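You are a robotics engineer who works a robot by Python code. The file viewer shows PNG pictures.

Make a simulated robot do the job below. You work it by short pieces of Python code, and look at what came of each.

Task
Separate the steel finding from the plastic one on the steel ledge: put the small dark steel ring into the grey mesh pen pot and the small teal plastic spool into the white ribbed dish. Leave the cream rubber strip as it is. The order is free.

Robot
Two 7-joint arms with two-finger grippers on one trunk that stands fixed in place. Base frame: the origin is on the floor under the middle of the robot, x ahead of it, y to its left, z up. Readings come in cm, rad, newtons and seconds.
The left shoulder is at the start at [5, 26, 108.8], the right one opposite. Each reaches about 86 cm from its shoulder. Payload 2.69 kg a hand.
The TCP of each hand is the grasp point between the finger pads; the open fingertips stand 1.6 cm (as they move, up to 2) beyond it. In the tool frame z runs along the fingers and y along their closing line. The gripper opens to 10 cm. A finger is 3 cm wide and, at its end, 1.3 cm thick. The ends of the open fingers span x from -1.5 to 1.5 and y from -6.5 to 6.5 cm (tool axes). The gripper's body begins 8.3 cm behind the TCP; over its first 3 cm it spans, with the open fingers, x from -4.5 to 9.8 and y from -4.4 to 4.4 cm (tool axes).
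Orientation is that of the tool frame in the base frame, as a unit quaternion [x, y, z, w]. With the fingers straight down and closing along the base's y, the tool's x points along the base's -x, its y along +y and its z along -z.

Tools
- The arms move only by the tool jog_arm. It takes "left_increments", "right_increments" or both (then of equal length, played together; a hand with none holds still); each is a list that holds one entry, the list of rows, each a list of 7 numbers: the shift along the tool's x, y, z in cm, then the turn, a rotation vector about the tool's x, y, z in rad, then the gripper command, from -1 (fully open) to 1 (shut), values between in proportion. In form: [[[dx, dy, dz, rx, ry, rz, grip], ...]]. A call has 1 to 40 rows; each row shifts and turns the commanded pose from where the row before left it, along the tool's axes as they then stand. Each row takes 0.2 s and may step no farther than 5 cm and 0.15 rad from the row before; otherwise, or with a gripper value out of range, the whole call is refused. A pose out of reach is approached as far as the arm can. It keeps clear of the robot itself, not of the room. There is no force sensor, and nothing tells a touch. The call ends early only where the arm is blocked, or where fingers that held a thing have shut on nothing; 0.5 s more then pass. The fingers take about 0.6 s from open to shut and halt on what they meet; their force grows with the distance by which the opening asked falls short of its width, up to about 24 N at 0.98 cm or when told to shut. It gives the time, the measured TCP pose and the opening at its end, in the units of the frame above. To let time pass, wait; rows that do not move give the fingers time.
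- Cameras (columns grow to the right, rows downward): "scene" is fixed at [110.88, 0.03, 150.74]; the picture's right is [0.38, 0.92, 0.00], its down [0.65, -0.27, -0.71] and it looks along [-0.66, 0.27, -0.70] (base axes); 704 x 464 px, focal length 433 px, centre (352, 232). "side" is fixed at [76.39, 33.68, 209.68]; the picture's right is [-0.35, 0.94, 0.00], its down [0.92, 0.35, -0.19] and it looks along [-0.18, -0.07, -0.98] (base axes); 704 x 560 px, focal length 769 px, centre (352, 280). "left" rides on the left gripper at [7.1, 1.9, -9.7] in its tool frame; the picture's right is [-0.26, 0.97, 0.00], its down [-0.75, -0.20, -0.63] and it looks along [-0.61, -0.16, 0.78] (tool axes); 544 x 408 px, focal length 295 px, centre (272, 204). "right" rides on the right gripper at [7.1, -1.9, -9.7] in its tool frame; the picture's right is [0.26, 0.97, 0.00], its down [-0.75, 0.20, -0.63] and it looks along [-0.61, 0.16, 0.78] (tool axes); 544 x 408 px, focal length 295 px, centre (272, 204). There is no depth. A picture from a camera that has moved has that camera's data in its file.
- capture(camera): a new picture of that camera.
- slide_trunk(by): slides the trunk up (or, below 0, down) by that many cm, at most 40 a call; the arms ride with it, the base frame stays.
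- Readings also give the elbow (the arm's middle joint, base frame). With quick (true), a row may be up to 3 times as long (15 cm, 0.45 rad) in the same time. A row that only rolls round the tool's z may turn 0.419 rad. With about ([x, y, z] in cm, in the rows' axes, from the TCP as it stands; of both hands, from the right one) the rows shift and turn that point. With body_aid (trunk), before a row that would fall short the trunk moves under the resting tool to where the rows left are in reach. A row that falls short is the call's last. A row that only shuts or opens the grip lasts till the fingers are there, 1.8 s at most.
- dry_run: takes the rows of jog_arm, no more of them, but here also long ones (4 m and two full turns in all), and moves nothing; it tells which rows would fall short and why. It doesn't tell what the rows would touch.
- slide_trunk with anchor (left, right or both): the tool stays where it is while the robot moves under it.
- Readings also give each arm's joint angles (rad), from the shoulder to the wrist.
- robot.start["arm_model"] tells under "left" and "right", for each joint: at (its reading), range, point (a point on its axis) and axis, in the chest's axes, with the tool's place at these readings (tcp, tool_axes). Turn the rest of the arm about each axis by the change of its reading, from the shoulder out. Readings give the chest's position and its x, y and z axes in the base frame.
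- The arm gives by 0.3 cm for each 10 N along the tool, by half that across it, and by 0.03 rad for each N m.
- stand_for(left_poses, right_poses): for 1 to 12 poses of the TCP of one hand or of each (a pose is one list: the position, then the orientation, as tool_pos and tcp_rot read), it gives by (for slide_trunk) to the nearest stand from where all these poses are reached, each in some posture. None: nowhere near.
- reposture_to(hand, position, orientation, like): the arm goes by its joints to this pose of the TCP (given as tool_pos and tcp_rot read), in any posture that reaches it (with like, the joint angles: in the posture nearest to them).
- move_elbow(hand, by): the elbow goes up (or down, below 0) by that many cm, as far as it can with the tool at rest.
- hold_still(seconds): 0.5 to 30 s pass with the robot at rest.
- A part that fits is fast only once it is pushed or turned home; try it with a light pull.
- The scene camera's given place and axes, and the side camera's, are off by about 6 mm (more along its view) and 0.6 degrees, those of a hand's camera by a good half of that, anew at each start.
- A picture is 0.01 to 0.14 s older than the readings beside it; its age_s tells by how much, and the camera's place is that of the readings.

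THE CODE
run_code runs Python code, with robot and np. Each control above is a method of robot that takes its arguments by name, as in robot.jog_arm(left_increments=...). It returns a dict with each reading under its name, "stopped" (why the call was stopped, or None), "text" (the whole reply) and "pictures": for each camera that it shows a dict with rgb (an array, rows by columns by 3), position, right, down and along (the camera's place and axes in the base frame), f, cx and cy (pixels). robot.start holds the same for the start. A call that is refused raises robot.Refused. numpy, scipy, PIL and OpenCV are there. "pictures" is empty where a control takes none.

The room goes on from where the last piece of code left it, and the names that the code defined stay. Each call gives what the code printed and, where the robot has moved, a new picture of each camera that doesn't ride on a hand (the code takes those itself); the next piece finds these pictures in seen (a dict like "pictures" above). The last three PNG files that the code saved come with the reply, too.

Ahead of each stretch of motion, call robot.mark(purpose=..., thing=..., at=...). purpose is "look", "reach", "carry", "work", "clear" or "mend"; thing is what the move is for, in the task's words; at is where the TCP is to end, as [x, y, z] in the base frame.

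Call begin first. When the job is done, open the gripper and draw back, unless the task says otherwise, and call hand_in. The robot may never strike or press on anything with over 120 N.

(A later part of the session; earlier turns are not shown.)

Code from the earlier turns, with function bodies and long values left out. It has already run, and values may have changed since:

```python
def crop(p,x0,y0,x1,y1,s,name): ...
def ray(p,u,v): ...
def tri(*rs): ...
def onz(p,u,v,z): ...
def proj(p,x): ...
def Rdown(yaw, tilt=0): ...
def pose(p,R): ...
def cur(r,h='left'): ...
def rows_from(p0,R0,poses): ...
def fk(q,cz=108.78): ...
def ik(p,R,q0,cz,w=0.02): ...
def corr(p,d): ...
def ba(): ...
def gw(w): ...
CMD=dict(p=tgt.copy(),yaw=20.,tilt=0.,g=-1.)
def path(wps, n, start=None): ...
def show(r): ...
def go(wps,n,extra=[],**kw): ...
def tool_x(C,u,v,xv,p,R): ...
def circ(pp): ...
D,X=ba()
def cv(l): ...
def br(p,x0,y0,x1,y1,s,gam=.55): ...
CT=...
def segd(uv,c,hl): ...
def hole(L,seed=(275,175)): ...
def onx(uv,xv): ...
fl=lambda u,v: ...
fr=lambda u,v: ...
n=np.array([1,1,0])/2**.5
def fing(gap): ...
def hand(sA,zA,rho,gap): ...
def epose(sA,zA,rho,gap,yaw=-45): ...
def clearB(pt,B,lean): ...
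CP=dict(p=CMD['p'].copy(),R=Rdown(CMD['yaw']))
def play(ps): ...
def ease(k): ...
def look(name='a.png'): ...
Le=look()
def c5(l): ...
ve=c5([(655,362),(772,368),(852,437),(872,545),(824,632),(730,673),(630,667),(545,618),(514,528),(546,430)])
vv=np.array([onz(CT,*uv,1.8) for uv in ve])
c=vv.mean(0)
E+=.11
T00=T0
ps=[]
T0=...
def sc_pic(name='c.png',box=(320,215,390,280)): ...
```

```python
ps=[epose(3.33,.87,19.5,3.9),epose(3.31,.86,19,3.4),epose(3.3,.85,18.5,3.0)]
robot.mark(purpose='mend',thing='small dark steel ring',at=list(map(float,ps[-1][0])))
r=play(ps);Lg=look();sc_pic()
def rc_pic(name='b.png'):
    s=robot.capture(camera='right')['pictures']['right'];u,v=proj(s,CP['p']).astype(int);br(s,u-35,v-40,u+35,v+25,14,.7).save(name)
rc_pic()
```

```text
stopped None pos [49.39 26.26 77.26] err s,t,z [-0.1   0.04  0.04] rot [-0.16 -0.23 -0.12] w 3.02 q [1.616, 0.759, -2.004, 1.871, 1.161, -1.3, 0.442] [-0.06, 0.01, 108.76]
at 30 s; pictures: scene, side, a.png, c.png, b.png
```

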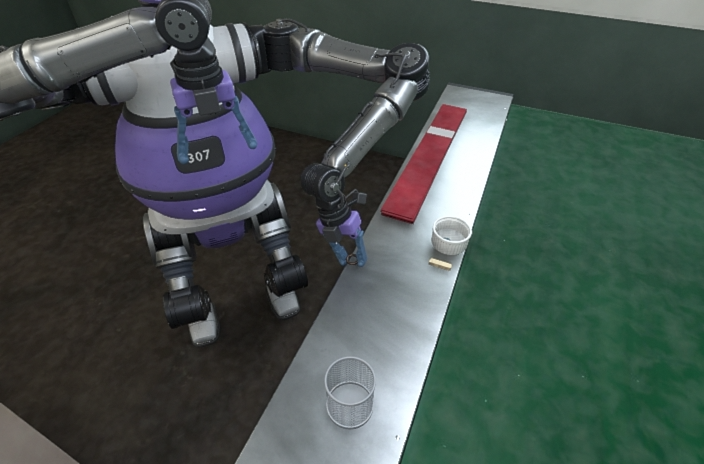

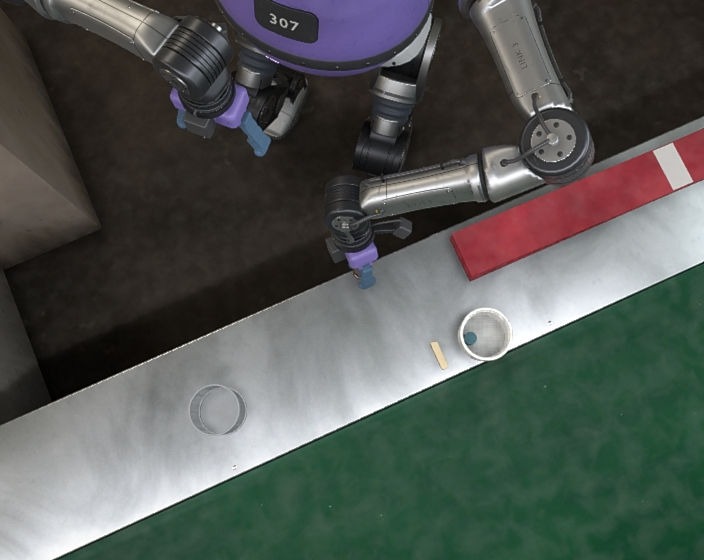

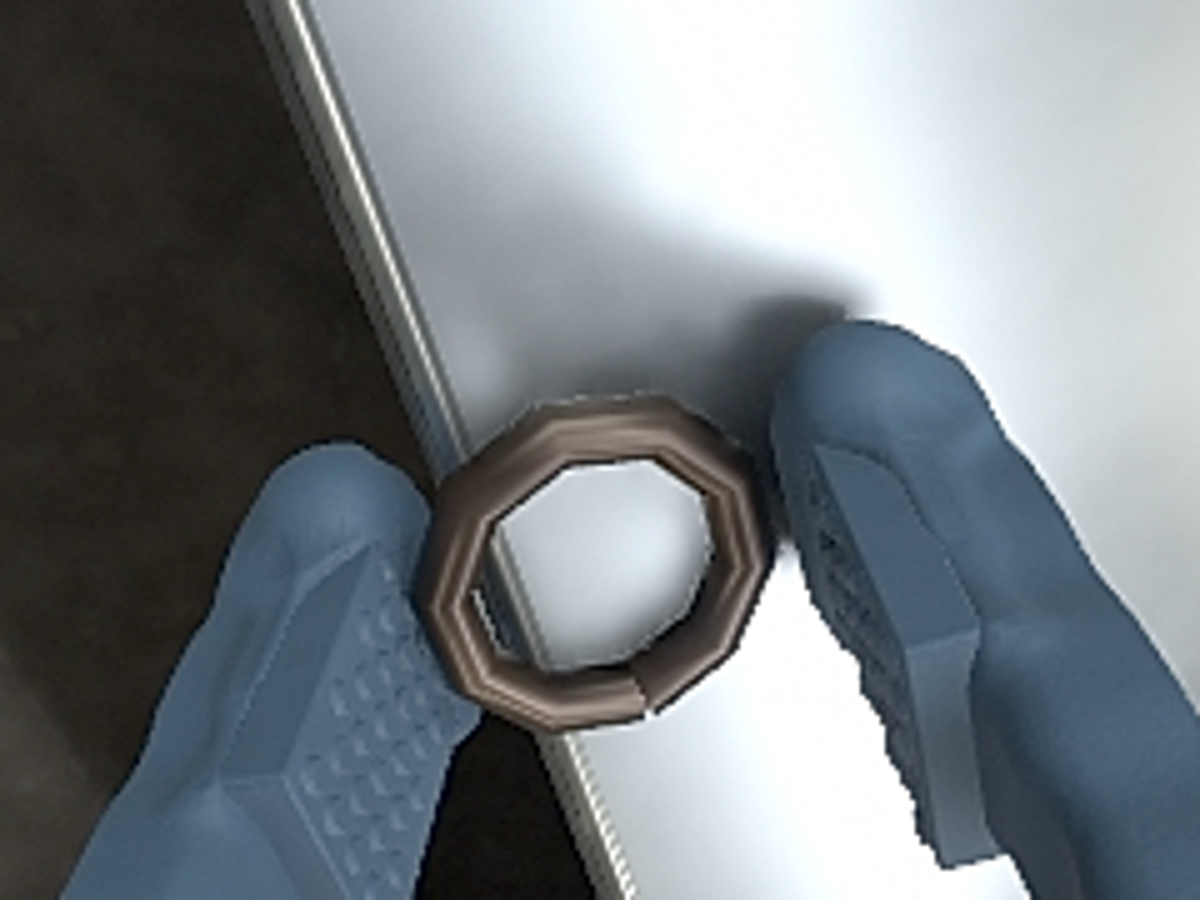

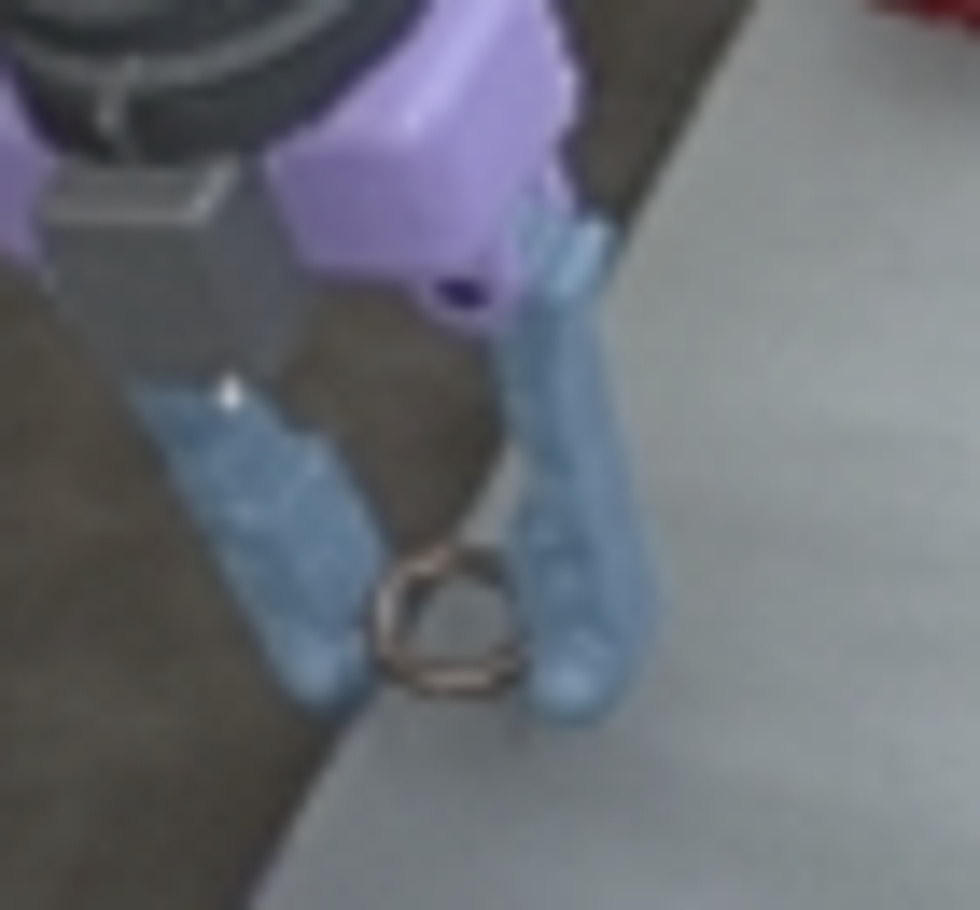

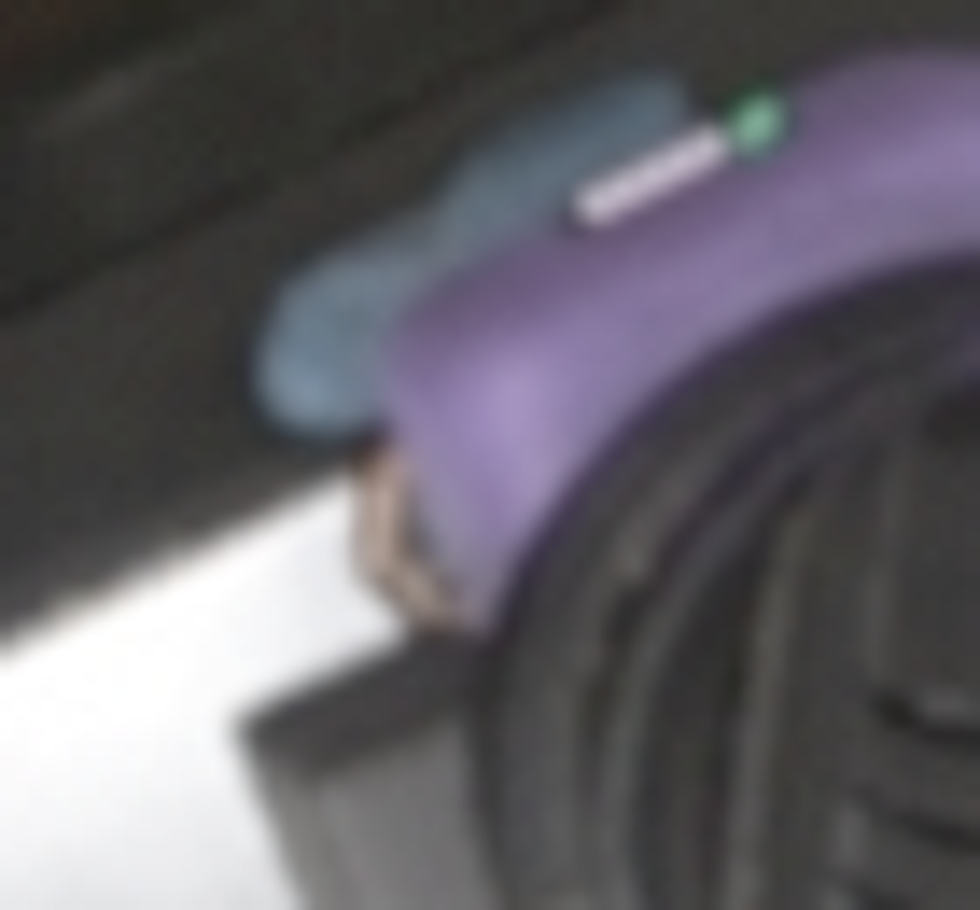

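```python
ps=[epose(3.3,.85,17,3.0),epose(3.27,.84,14,3.0),epose(3.25,.83,10.5,2.65),epose(3.27,.83,7,2.65),epose(3.32,.83,3.5,2.65),epose(3.4,.83,1.2,2.65),epose(3.45,.83,0,2.65)]
robot.mark(purpose='mend',thing='small dark steel ring',at=list(map(float,ps[-1][0])))
r=play(ps);Lh=look();sc_pic()
```

```text
stopped None pos [49.95 26.78 77.94] err s,t,z [ 0.06  0.01 -0.02] rot [-0.04 -0.11  0.18] w 2.65 q [1.583, 0.822, -1.892, 1.693, 1.539, -1.258, 0.087] [-0.06, 0.01, 108.76]
at 31 s; pictures: scene, side, a.png, c.png
```

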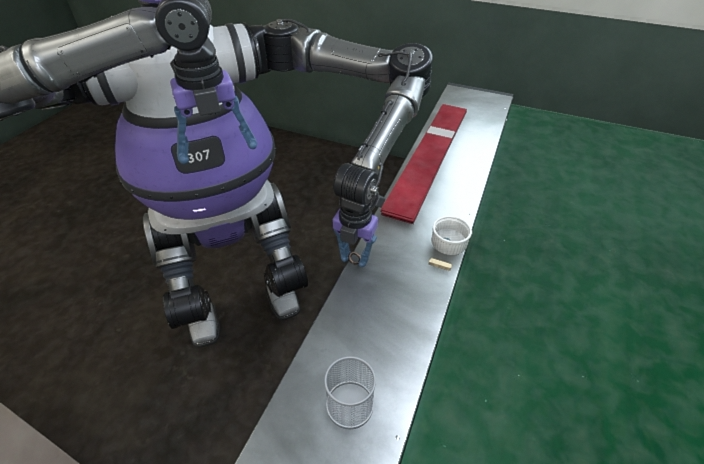

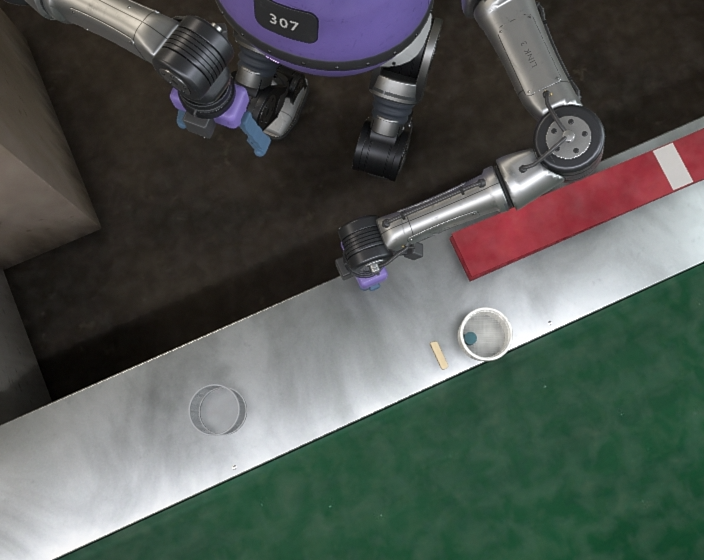

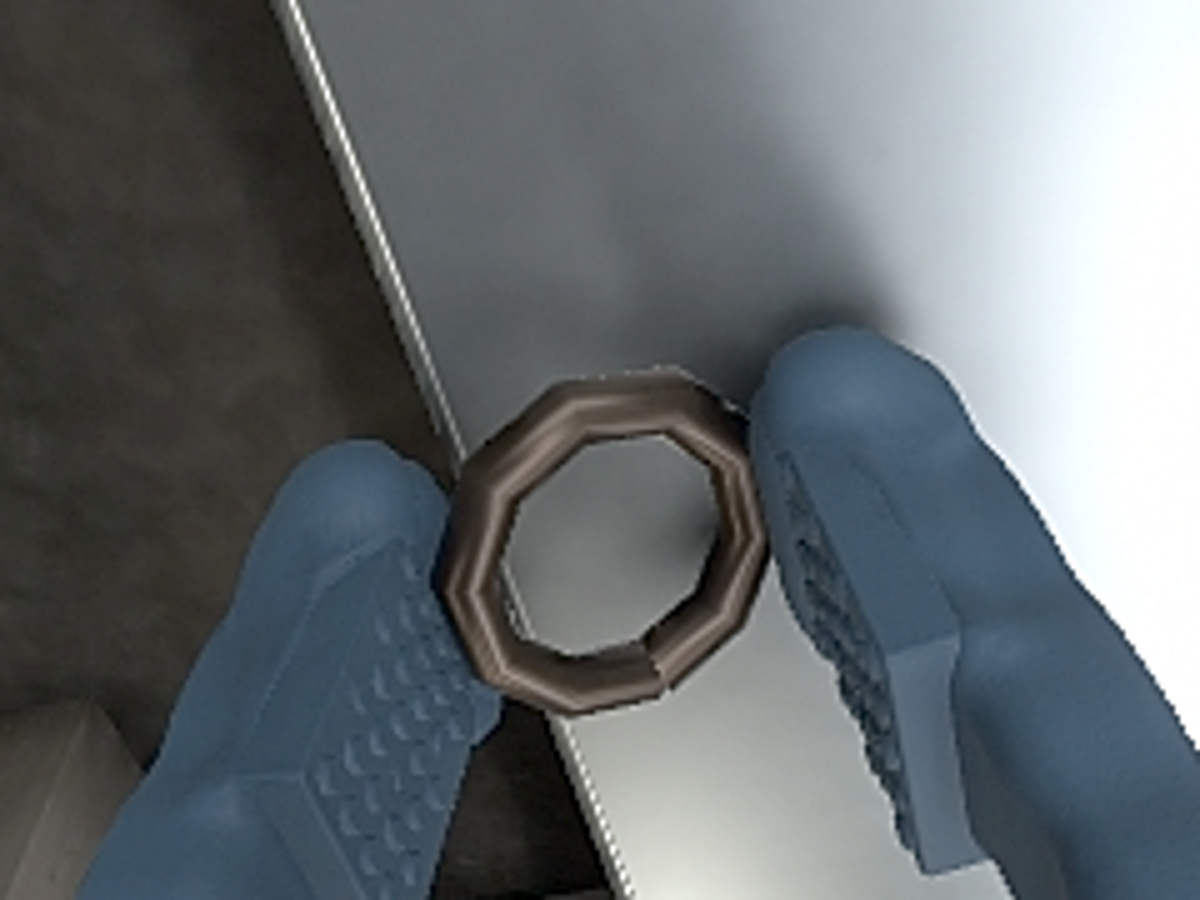

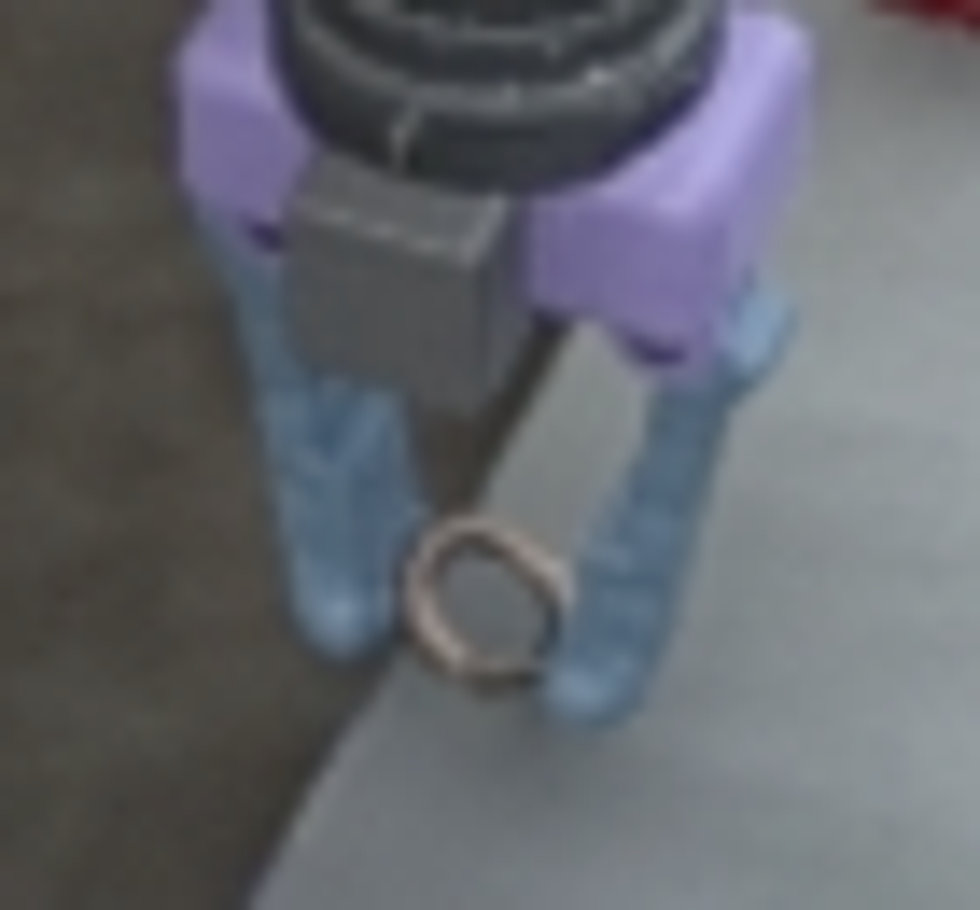

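```python
def cpose(s,zA,gap): return epose(s+fing(gap)[0]/2,zA,0,gap)
s0=CP['p']@n-E
ps=[cpose(s0+3.6*u,.88,gp) for u,gp in zip(ease(9),[2.65,2.65,2.65,2.65,2.3,2.3,1.95,1.95,1.6])]
robot.mark(purpose='mend',thing='small dark steel ring',at=list(map(float,ps[-1][0])))
r=play(ps);Li=look();sc_pic(box=(335,220,405,285))
```

```text
stopped None pos [52.57 29.22 78.14] err s,t,z [ 0.04 -0.11  0.2 ] rot [0.26 0.02 0.28] w 1.64 q [1.592, 0.815, -1.906, 1.578, 1.587, -1.253, -0.03] [-0.06, 0.01, 108.74]
at 33 s; pictures: scene, side, a.png, c.png
```

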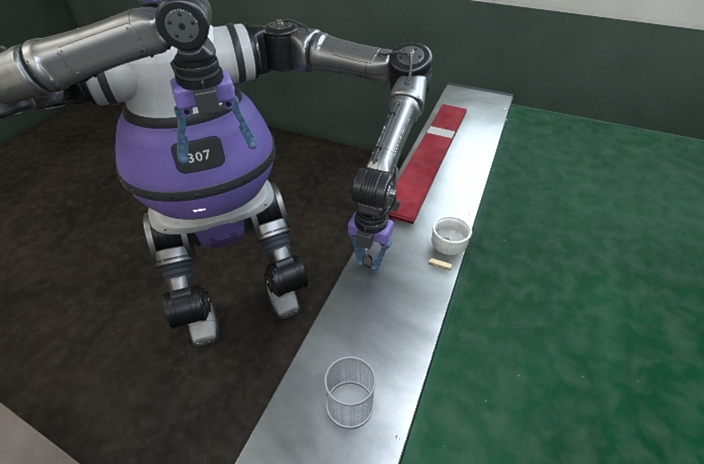

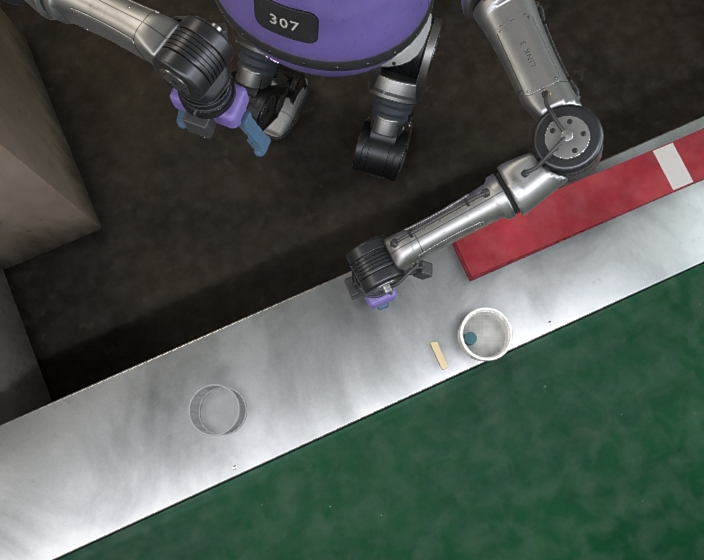

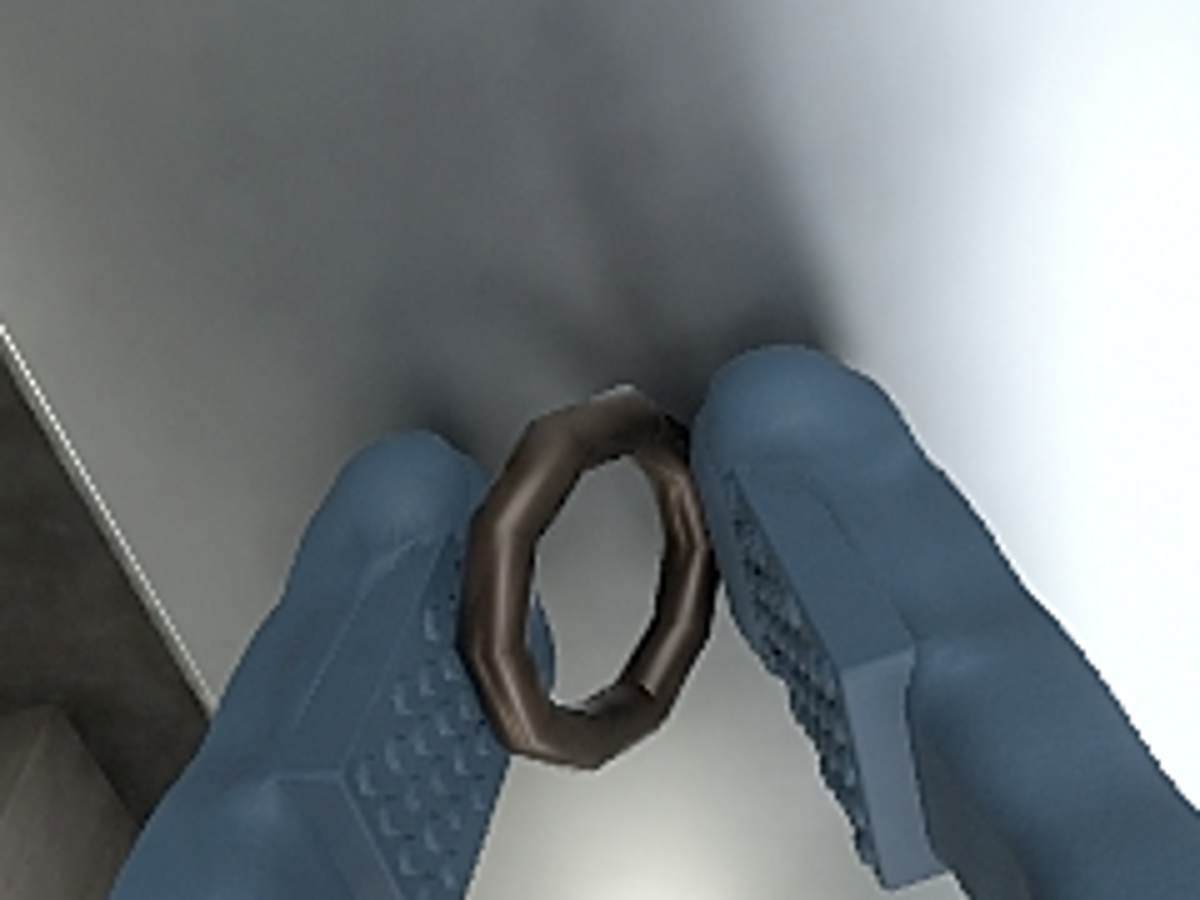

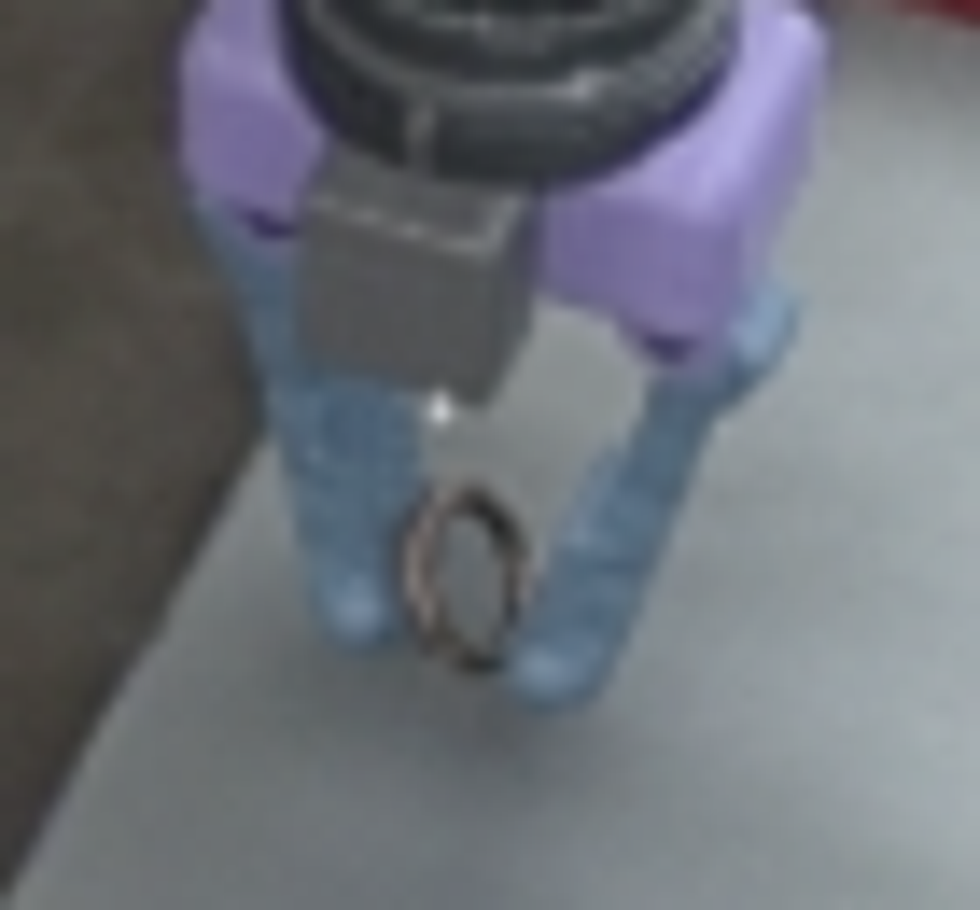

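```python
robot.mark(purpose='mend',thing='small dark steel ring',at=list(map(float,CP['p'])))
r=play([(CP['p'],CP['R'],gw(1.25)),(CP['p'],CP['R'],1.0)]);Lj=look('b.png')
if .25<r['left_grip_width']<.9:
    robot.mark(purpose='carry',thing='small dark steel ring',at=[80.4,12.9,85])
    p0=CP['p'].copy();r=play([(p0+np.array([.4,0,3])*u,CP['R'],1.0) for u in ease(4)]);Lk=look()
sc_pic(box=(335,220,405,285))
```

```text
stopped None pos [52.46 29.37 78.02] err s,t,z [0.07 0.07 0.08] rot [0.   0.   0.03] w 0.34 q [1.593, 0.815, -1.904, 1.578, 1.585, -1.253, -0.03] [-0.07, 0.0, 108.74]
stopped None pos [52.84 29.39 80.92] err s,t,z [ 0.07  0.1  -0.02] rot [-0.06  0.15  0.28] w 0.34 q [1.634, 0.826, -1.876, 1.583, 1.613, -1.312, -0.042] [-0.06, 0.0, 108.74]
at 36 s; pictures: scene, side, b.png, a.png, c.png
```

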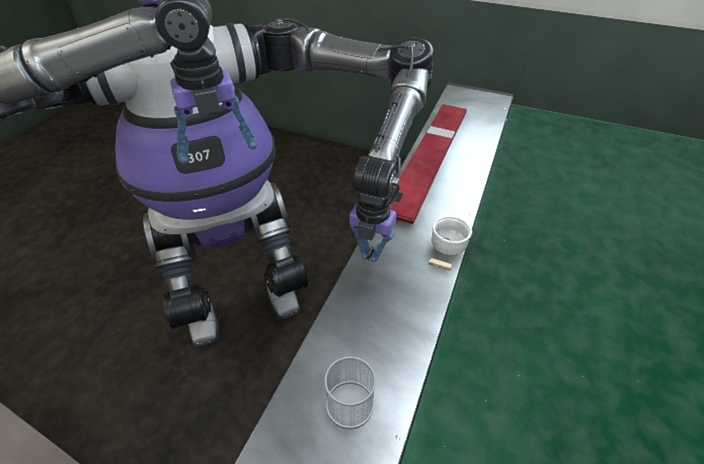

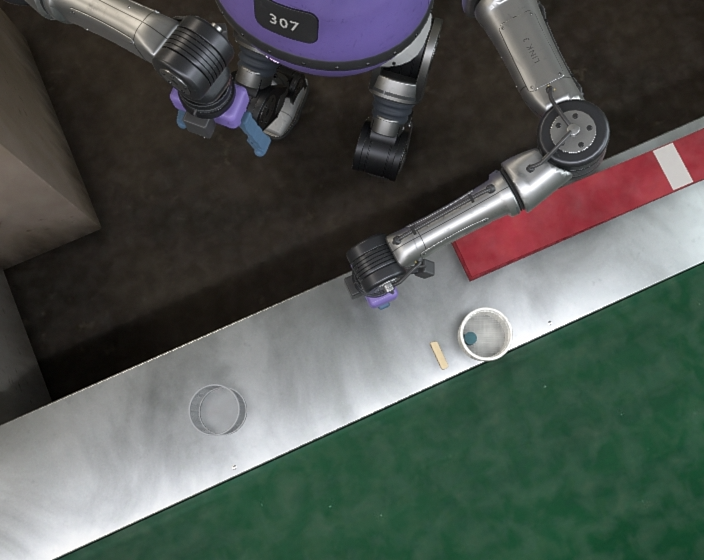

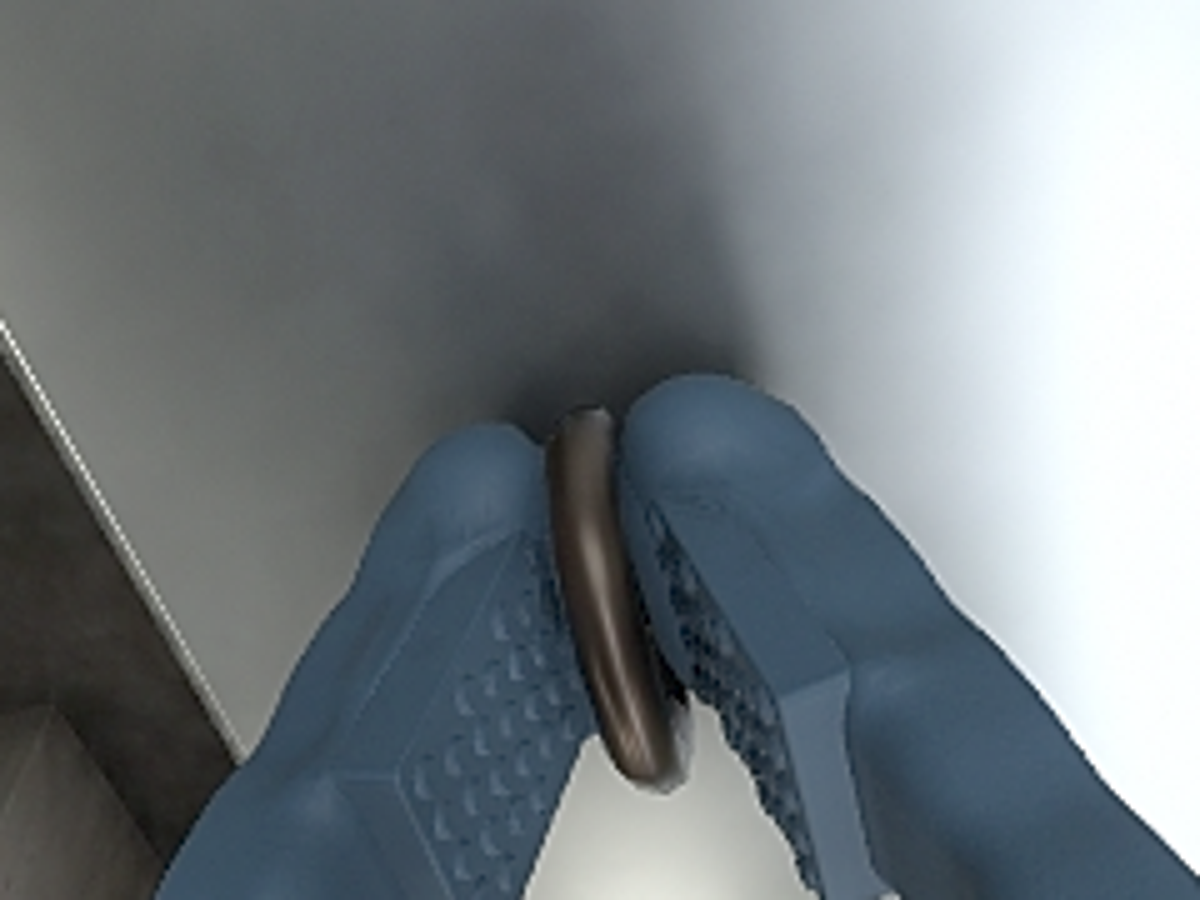

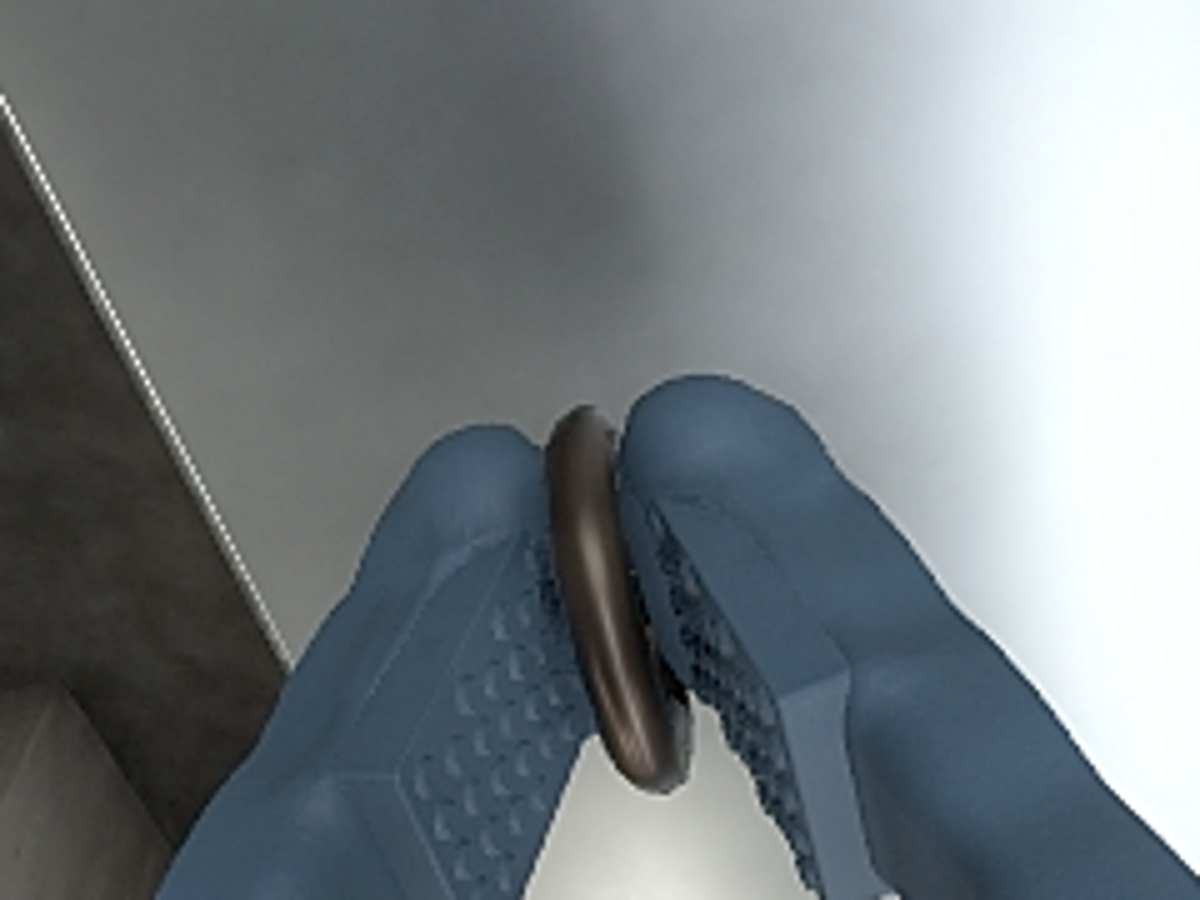

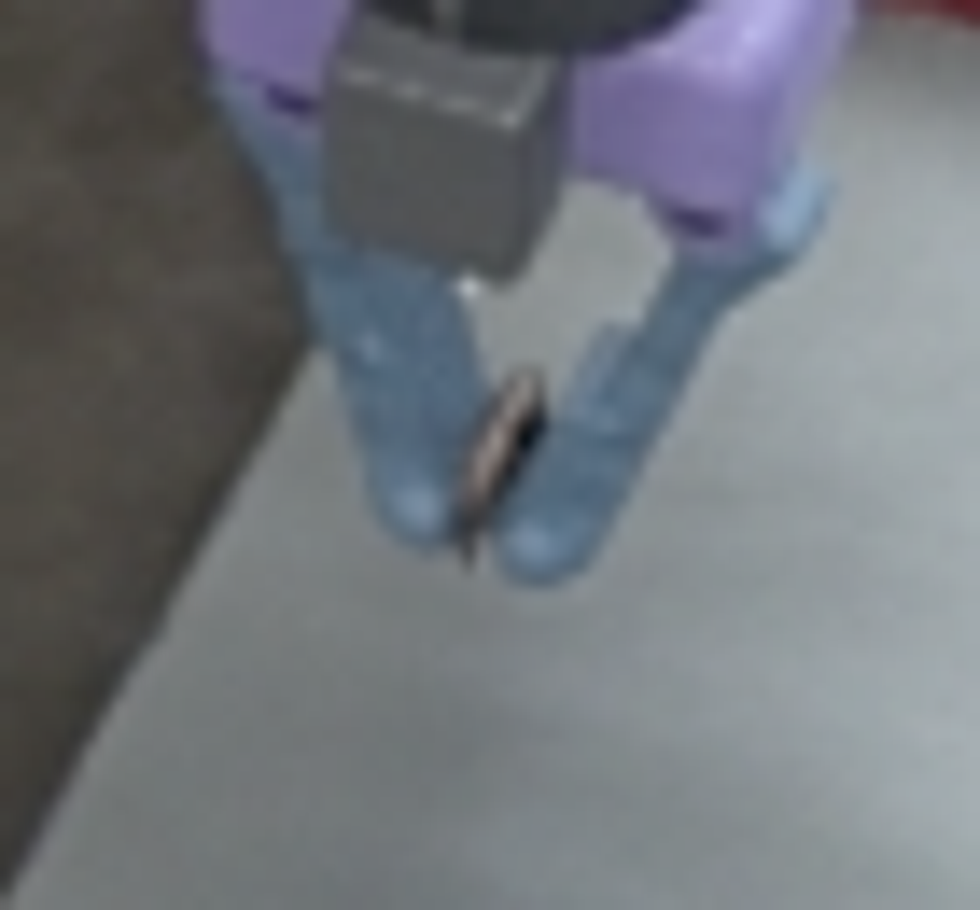

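```python
CMD.update(p=CP['p'].copy(),yaw=-45.,tilt=0.,g=1.)
wp=[((56,28.5,87),-38,5,1),((66,22.5,91.5),-22,22,1),((76,15.2,91.7),-11,40,1),((79.3,13.1,89.5),-10,43,1)]
d=robot.dry_run(left_increments=[path(wp+[((80.95,12.82,85.3),-10,43,1)],22)[0]])['text'];print(d)
if d.startswith('every row'):
    robot.mark(purpose='carry',thing='small dark steel ring',at=[80.95,12.82,85.3])
    r=go(wp,17)
    Ll=robot.capture(camera='left')['pictures']['left'];br(Ll,0,0,544,408,2,.7).save('a.png')
    s=robot.capture(camera='scene')['pictures']['scene'];crop(s,290,300,410,440,7,'b.png')
    s=robot.capture(camera='side')['pictures']['side'];crop(s,170,330,290,450,8,'c.png')
```

```text
every row is in reach
stopped None pos [79.27 12.95 89.71] err [-0.03 -0.15  0.21] roterr [0.41 0.1  0.07] w 0.34 q [1.566, 0.215, -1.731, 0.789, 1.309, -0.777, 0.565] chest [-0.06, 0.01, 108.79] fk [79.33 13.1  89.77]
at 39 s; pictures: scene, side, a.png, b.png, c.png
```

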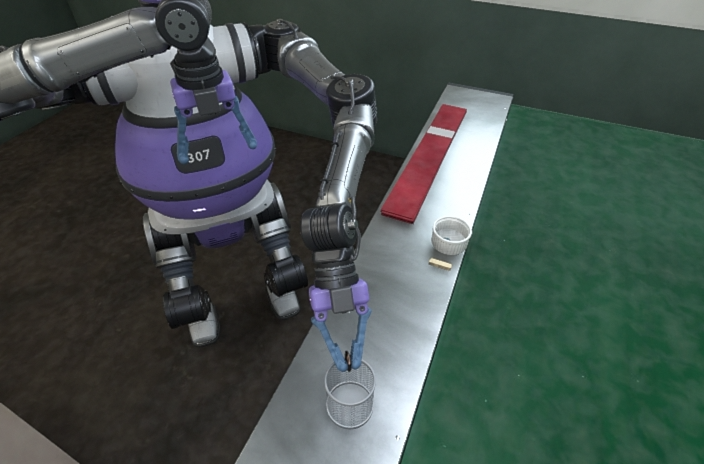

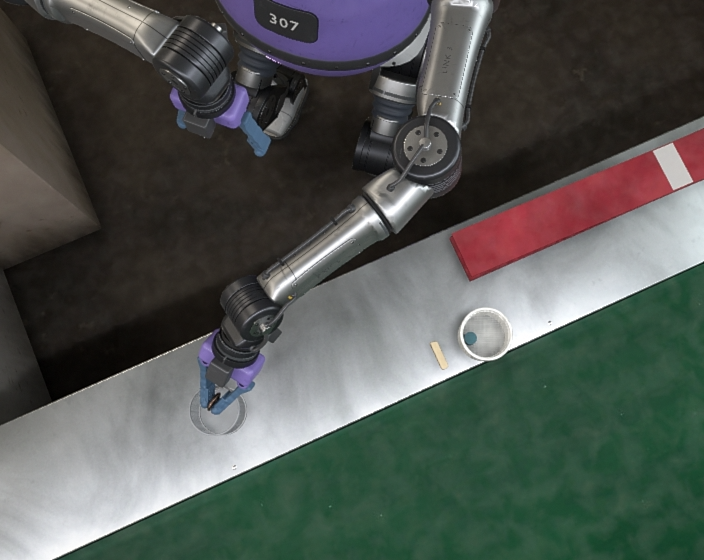

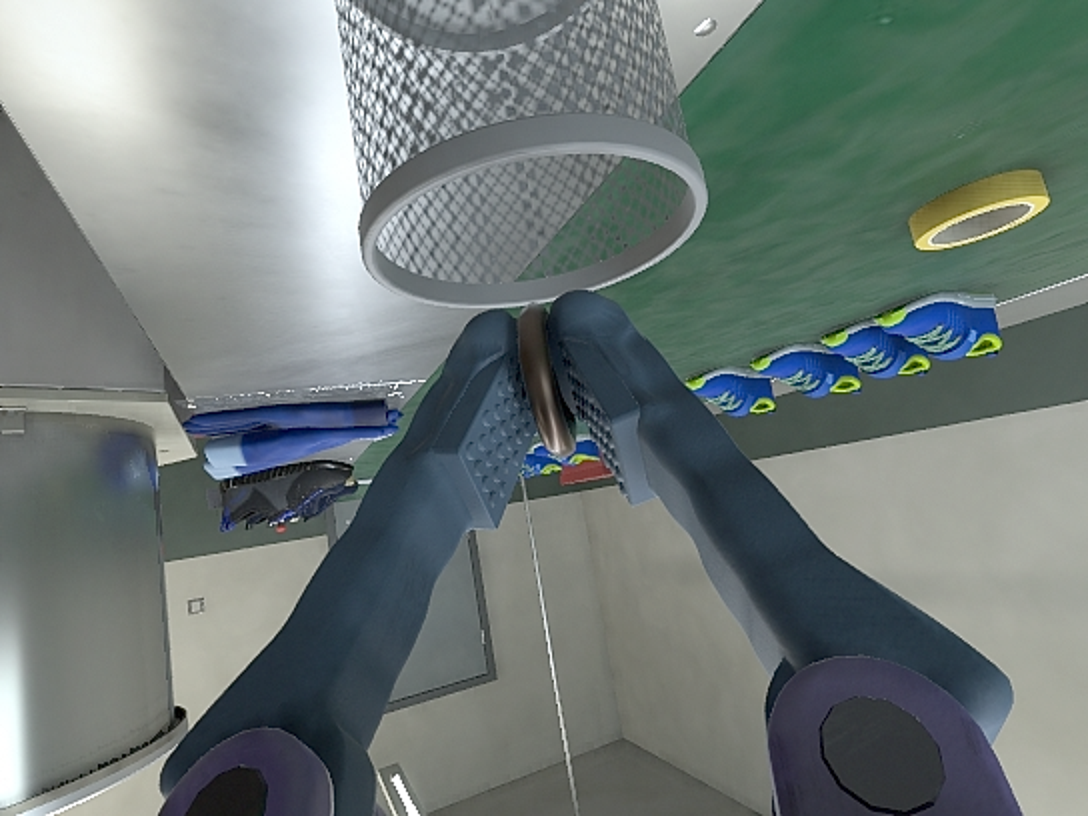

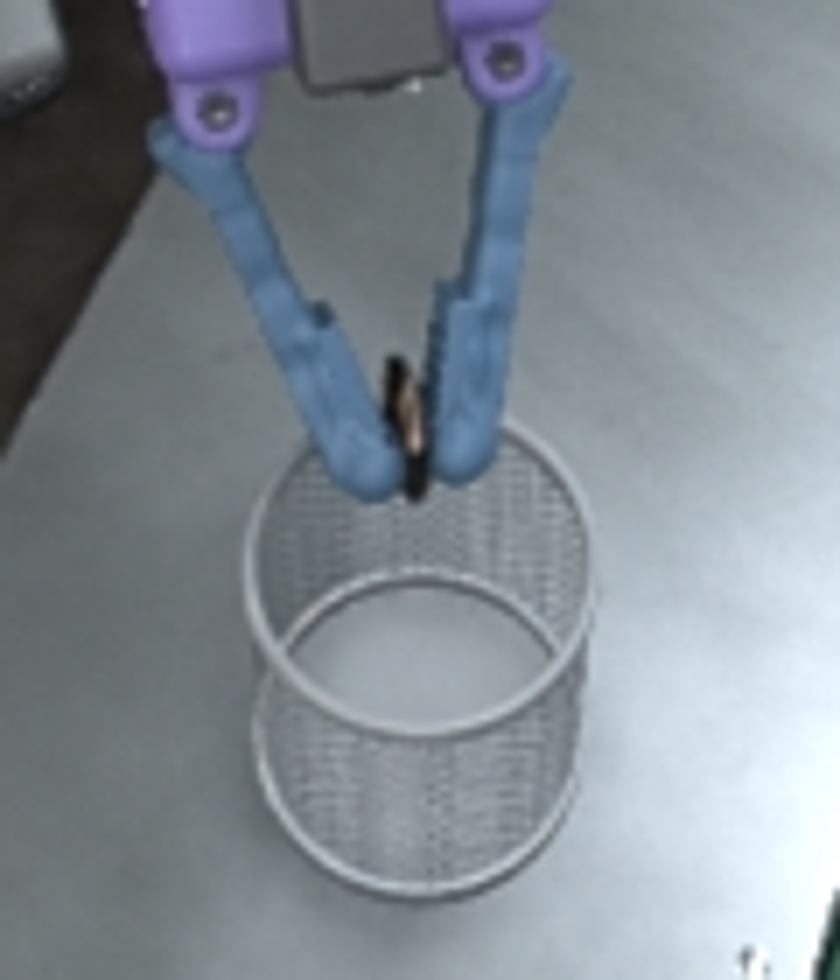

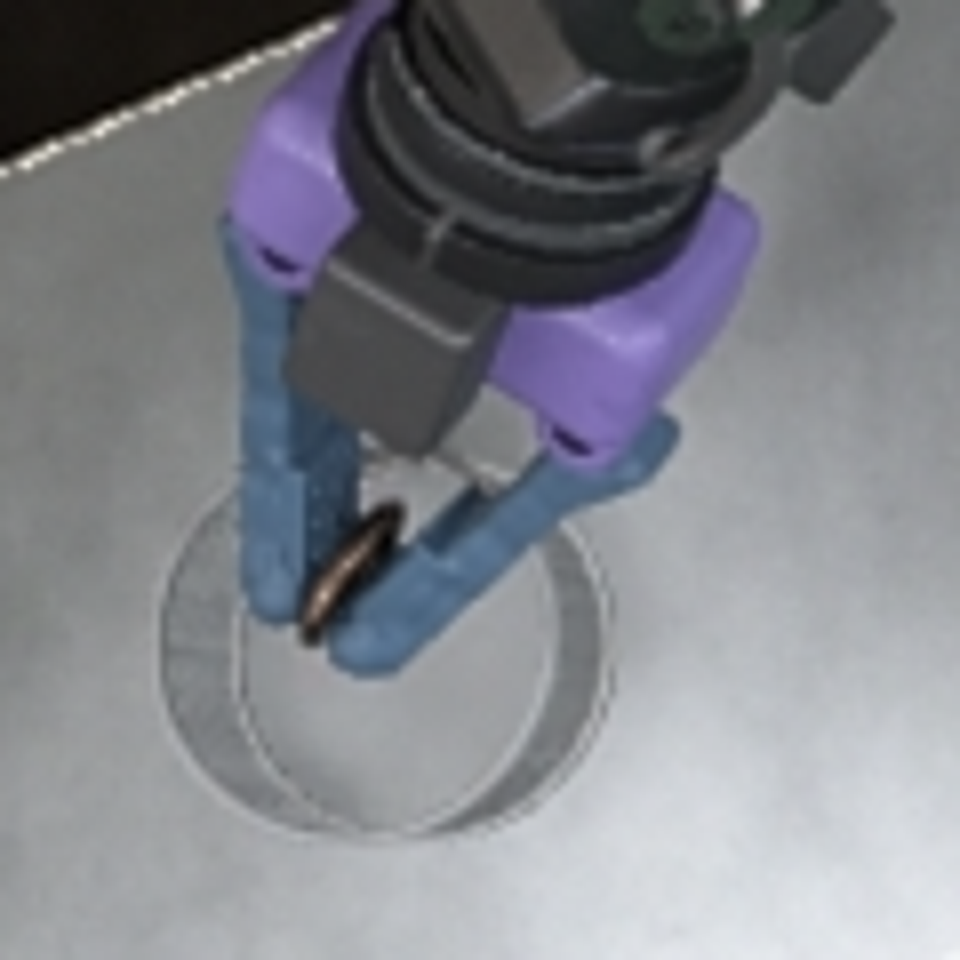

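```python
Cl=corr(Ll,D['left'])
for z in (85.3,85.5,85.7,85.9):
    print(z,circ([onz(Cl,u/2,v/2,z) for u,v in [(369,245),(400,203),(480,165),(580,147),(660,160),(700,195),(675,243),(620,277),(480,304),(400,287)]]))
```

```text
85.3 (array([81.42, 12.76,  4.13]), array([ 0.06,  0.05, -0.  ,  0.01, -0.07, -0.01, -0.01,  0.08, -0.02, -0.09]))
85.5 (array([80.98, 12.89,  4.  ]), array([ 0.05,  0.05, -0.  ,  0.01, -0.07, -0.01, -0.01,  0.08, -0.02, -0.09]))
85.7 (array([80.55, 13.03,  3.87]), array([ 0.05,  0.05, -0.  ,  0.01, -0.06, -0.01, -0.01,  0.08, -0.02, -0.09]))
85.9 (array([80.12, 13.16,  3.74]), array([ 0.05,  0.05, -0.  ,  0.01, -0.06, -0.01, -0.01,  0.07, -0.02, -0.08]))
at 39 s; pictures: none, as the robot has not moved
```

```python
robot.mark(purpose='carry',thing='small dark steel ring',at=[81.1,12.95,85.15])
r=go([((81.1,12.95,85.15),-10,43,1)],6)
p,_=cur(r)
if r['stopped'] is None and np.linalg.norm(p-CMD['p'])<.6:
    robot.mark(purpose='clear',thing='small dark steel ring',at=[81.1,12.95,85.15])
    r=robot.jog_arm(left_increments=[[[0,0,0,0,0,0,gw(1.4)]]]);CMD['g']=gw(1.4);show(r)
Lm=robot.capture(camera='left')['pictures']['left'];br(Lm,0,0,544,408,2,.7).save('a.png')
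s=robot.capture(camera='scene')['pictures']['scene'];crop(s,290,300,410,440,7,'b.png')
s=robot.capture(camera='side')['pictures']['side'];crop(s,170,330,290,450,8,'c.png')
```

```text
stopped None pos [81.22 13.01 85.09] err [ 0.12  0.06 -0.06] roterr [ 0.1  -0.1  -0.05] w 0.34 q [1.463, 0.091, -1.686, 0.525, 1.346, -0.698, 0.41] chest [-0.05, 0.0, 108.79] fk [81.23 13.01 85.21]
stopped None pos [81.22 12.97 85.12] err [ 0.12  0.02 -0.03] roterr [ 0.1  -0.1  -0.05] w 1.38 q [1.463, 0.091, -1.686, 0.527, 1.344, -0.698, 0.412] chest [-0.06, 0.0, 108.79] fk [81.2  12.94 85.21]
at 42 s; pictures: scene, side, a.png, b.png, c.png
```

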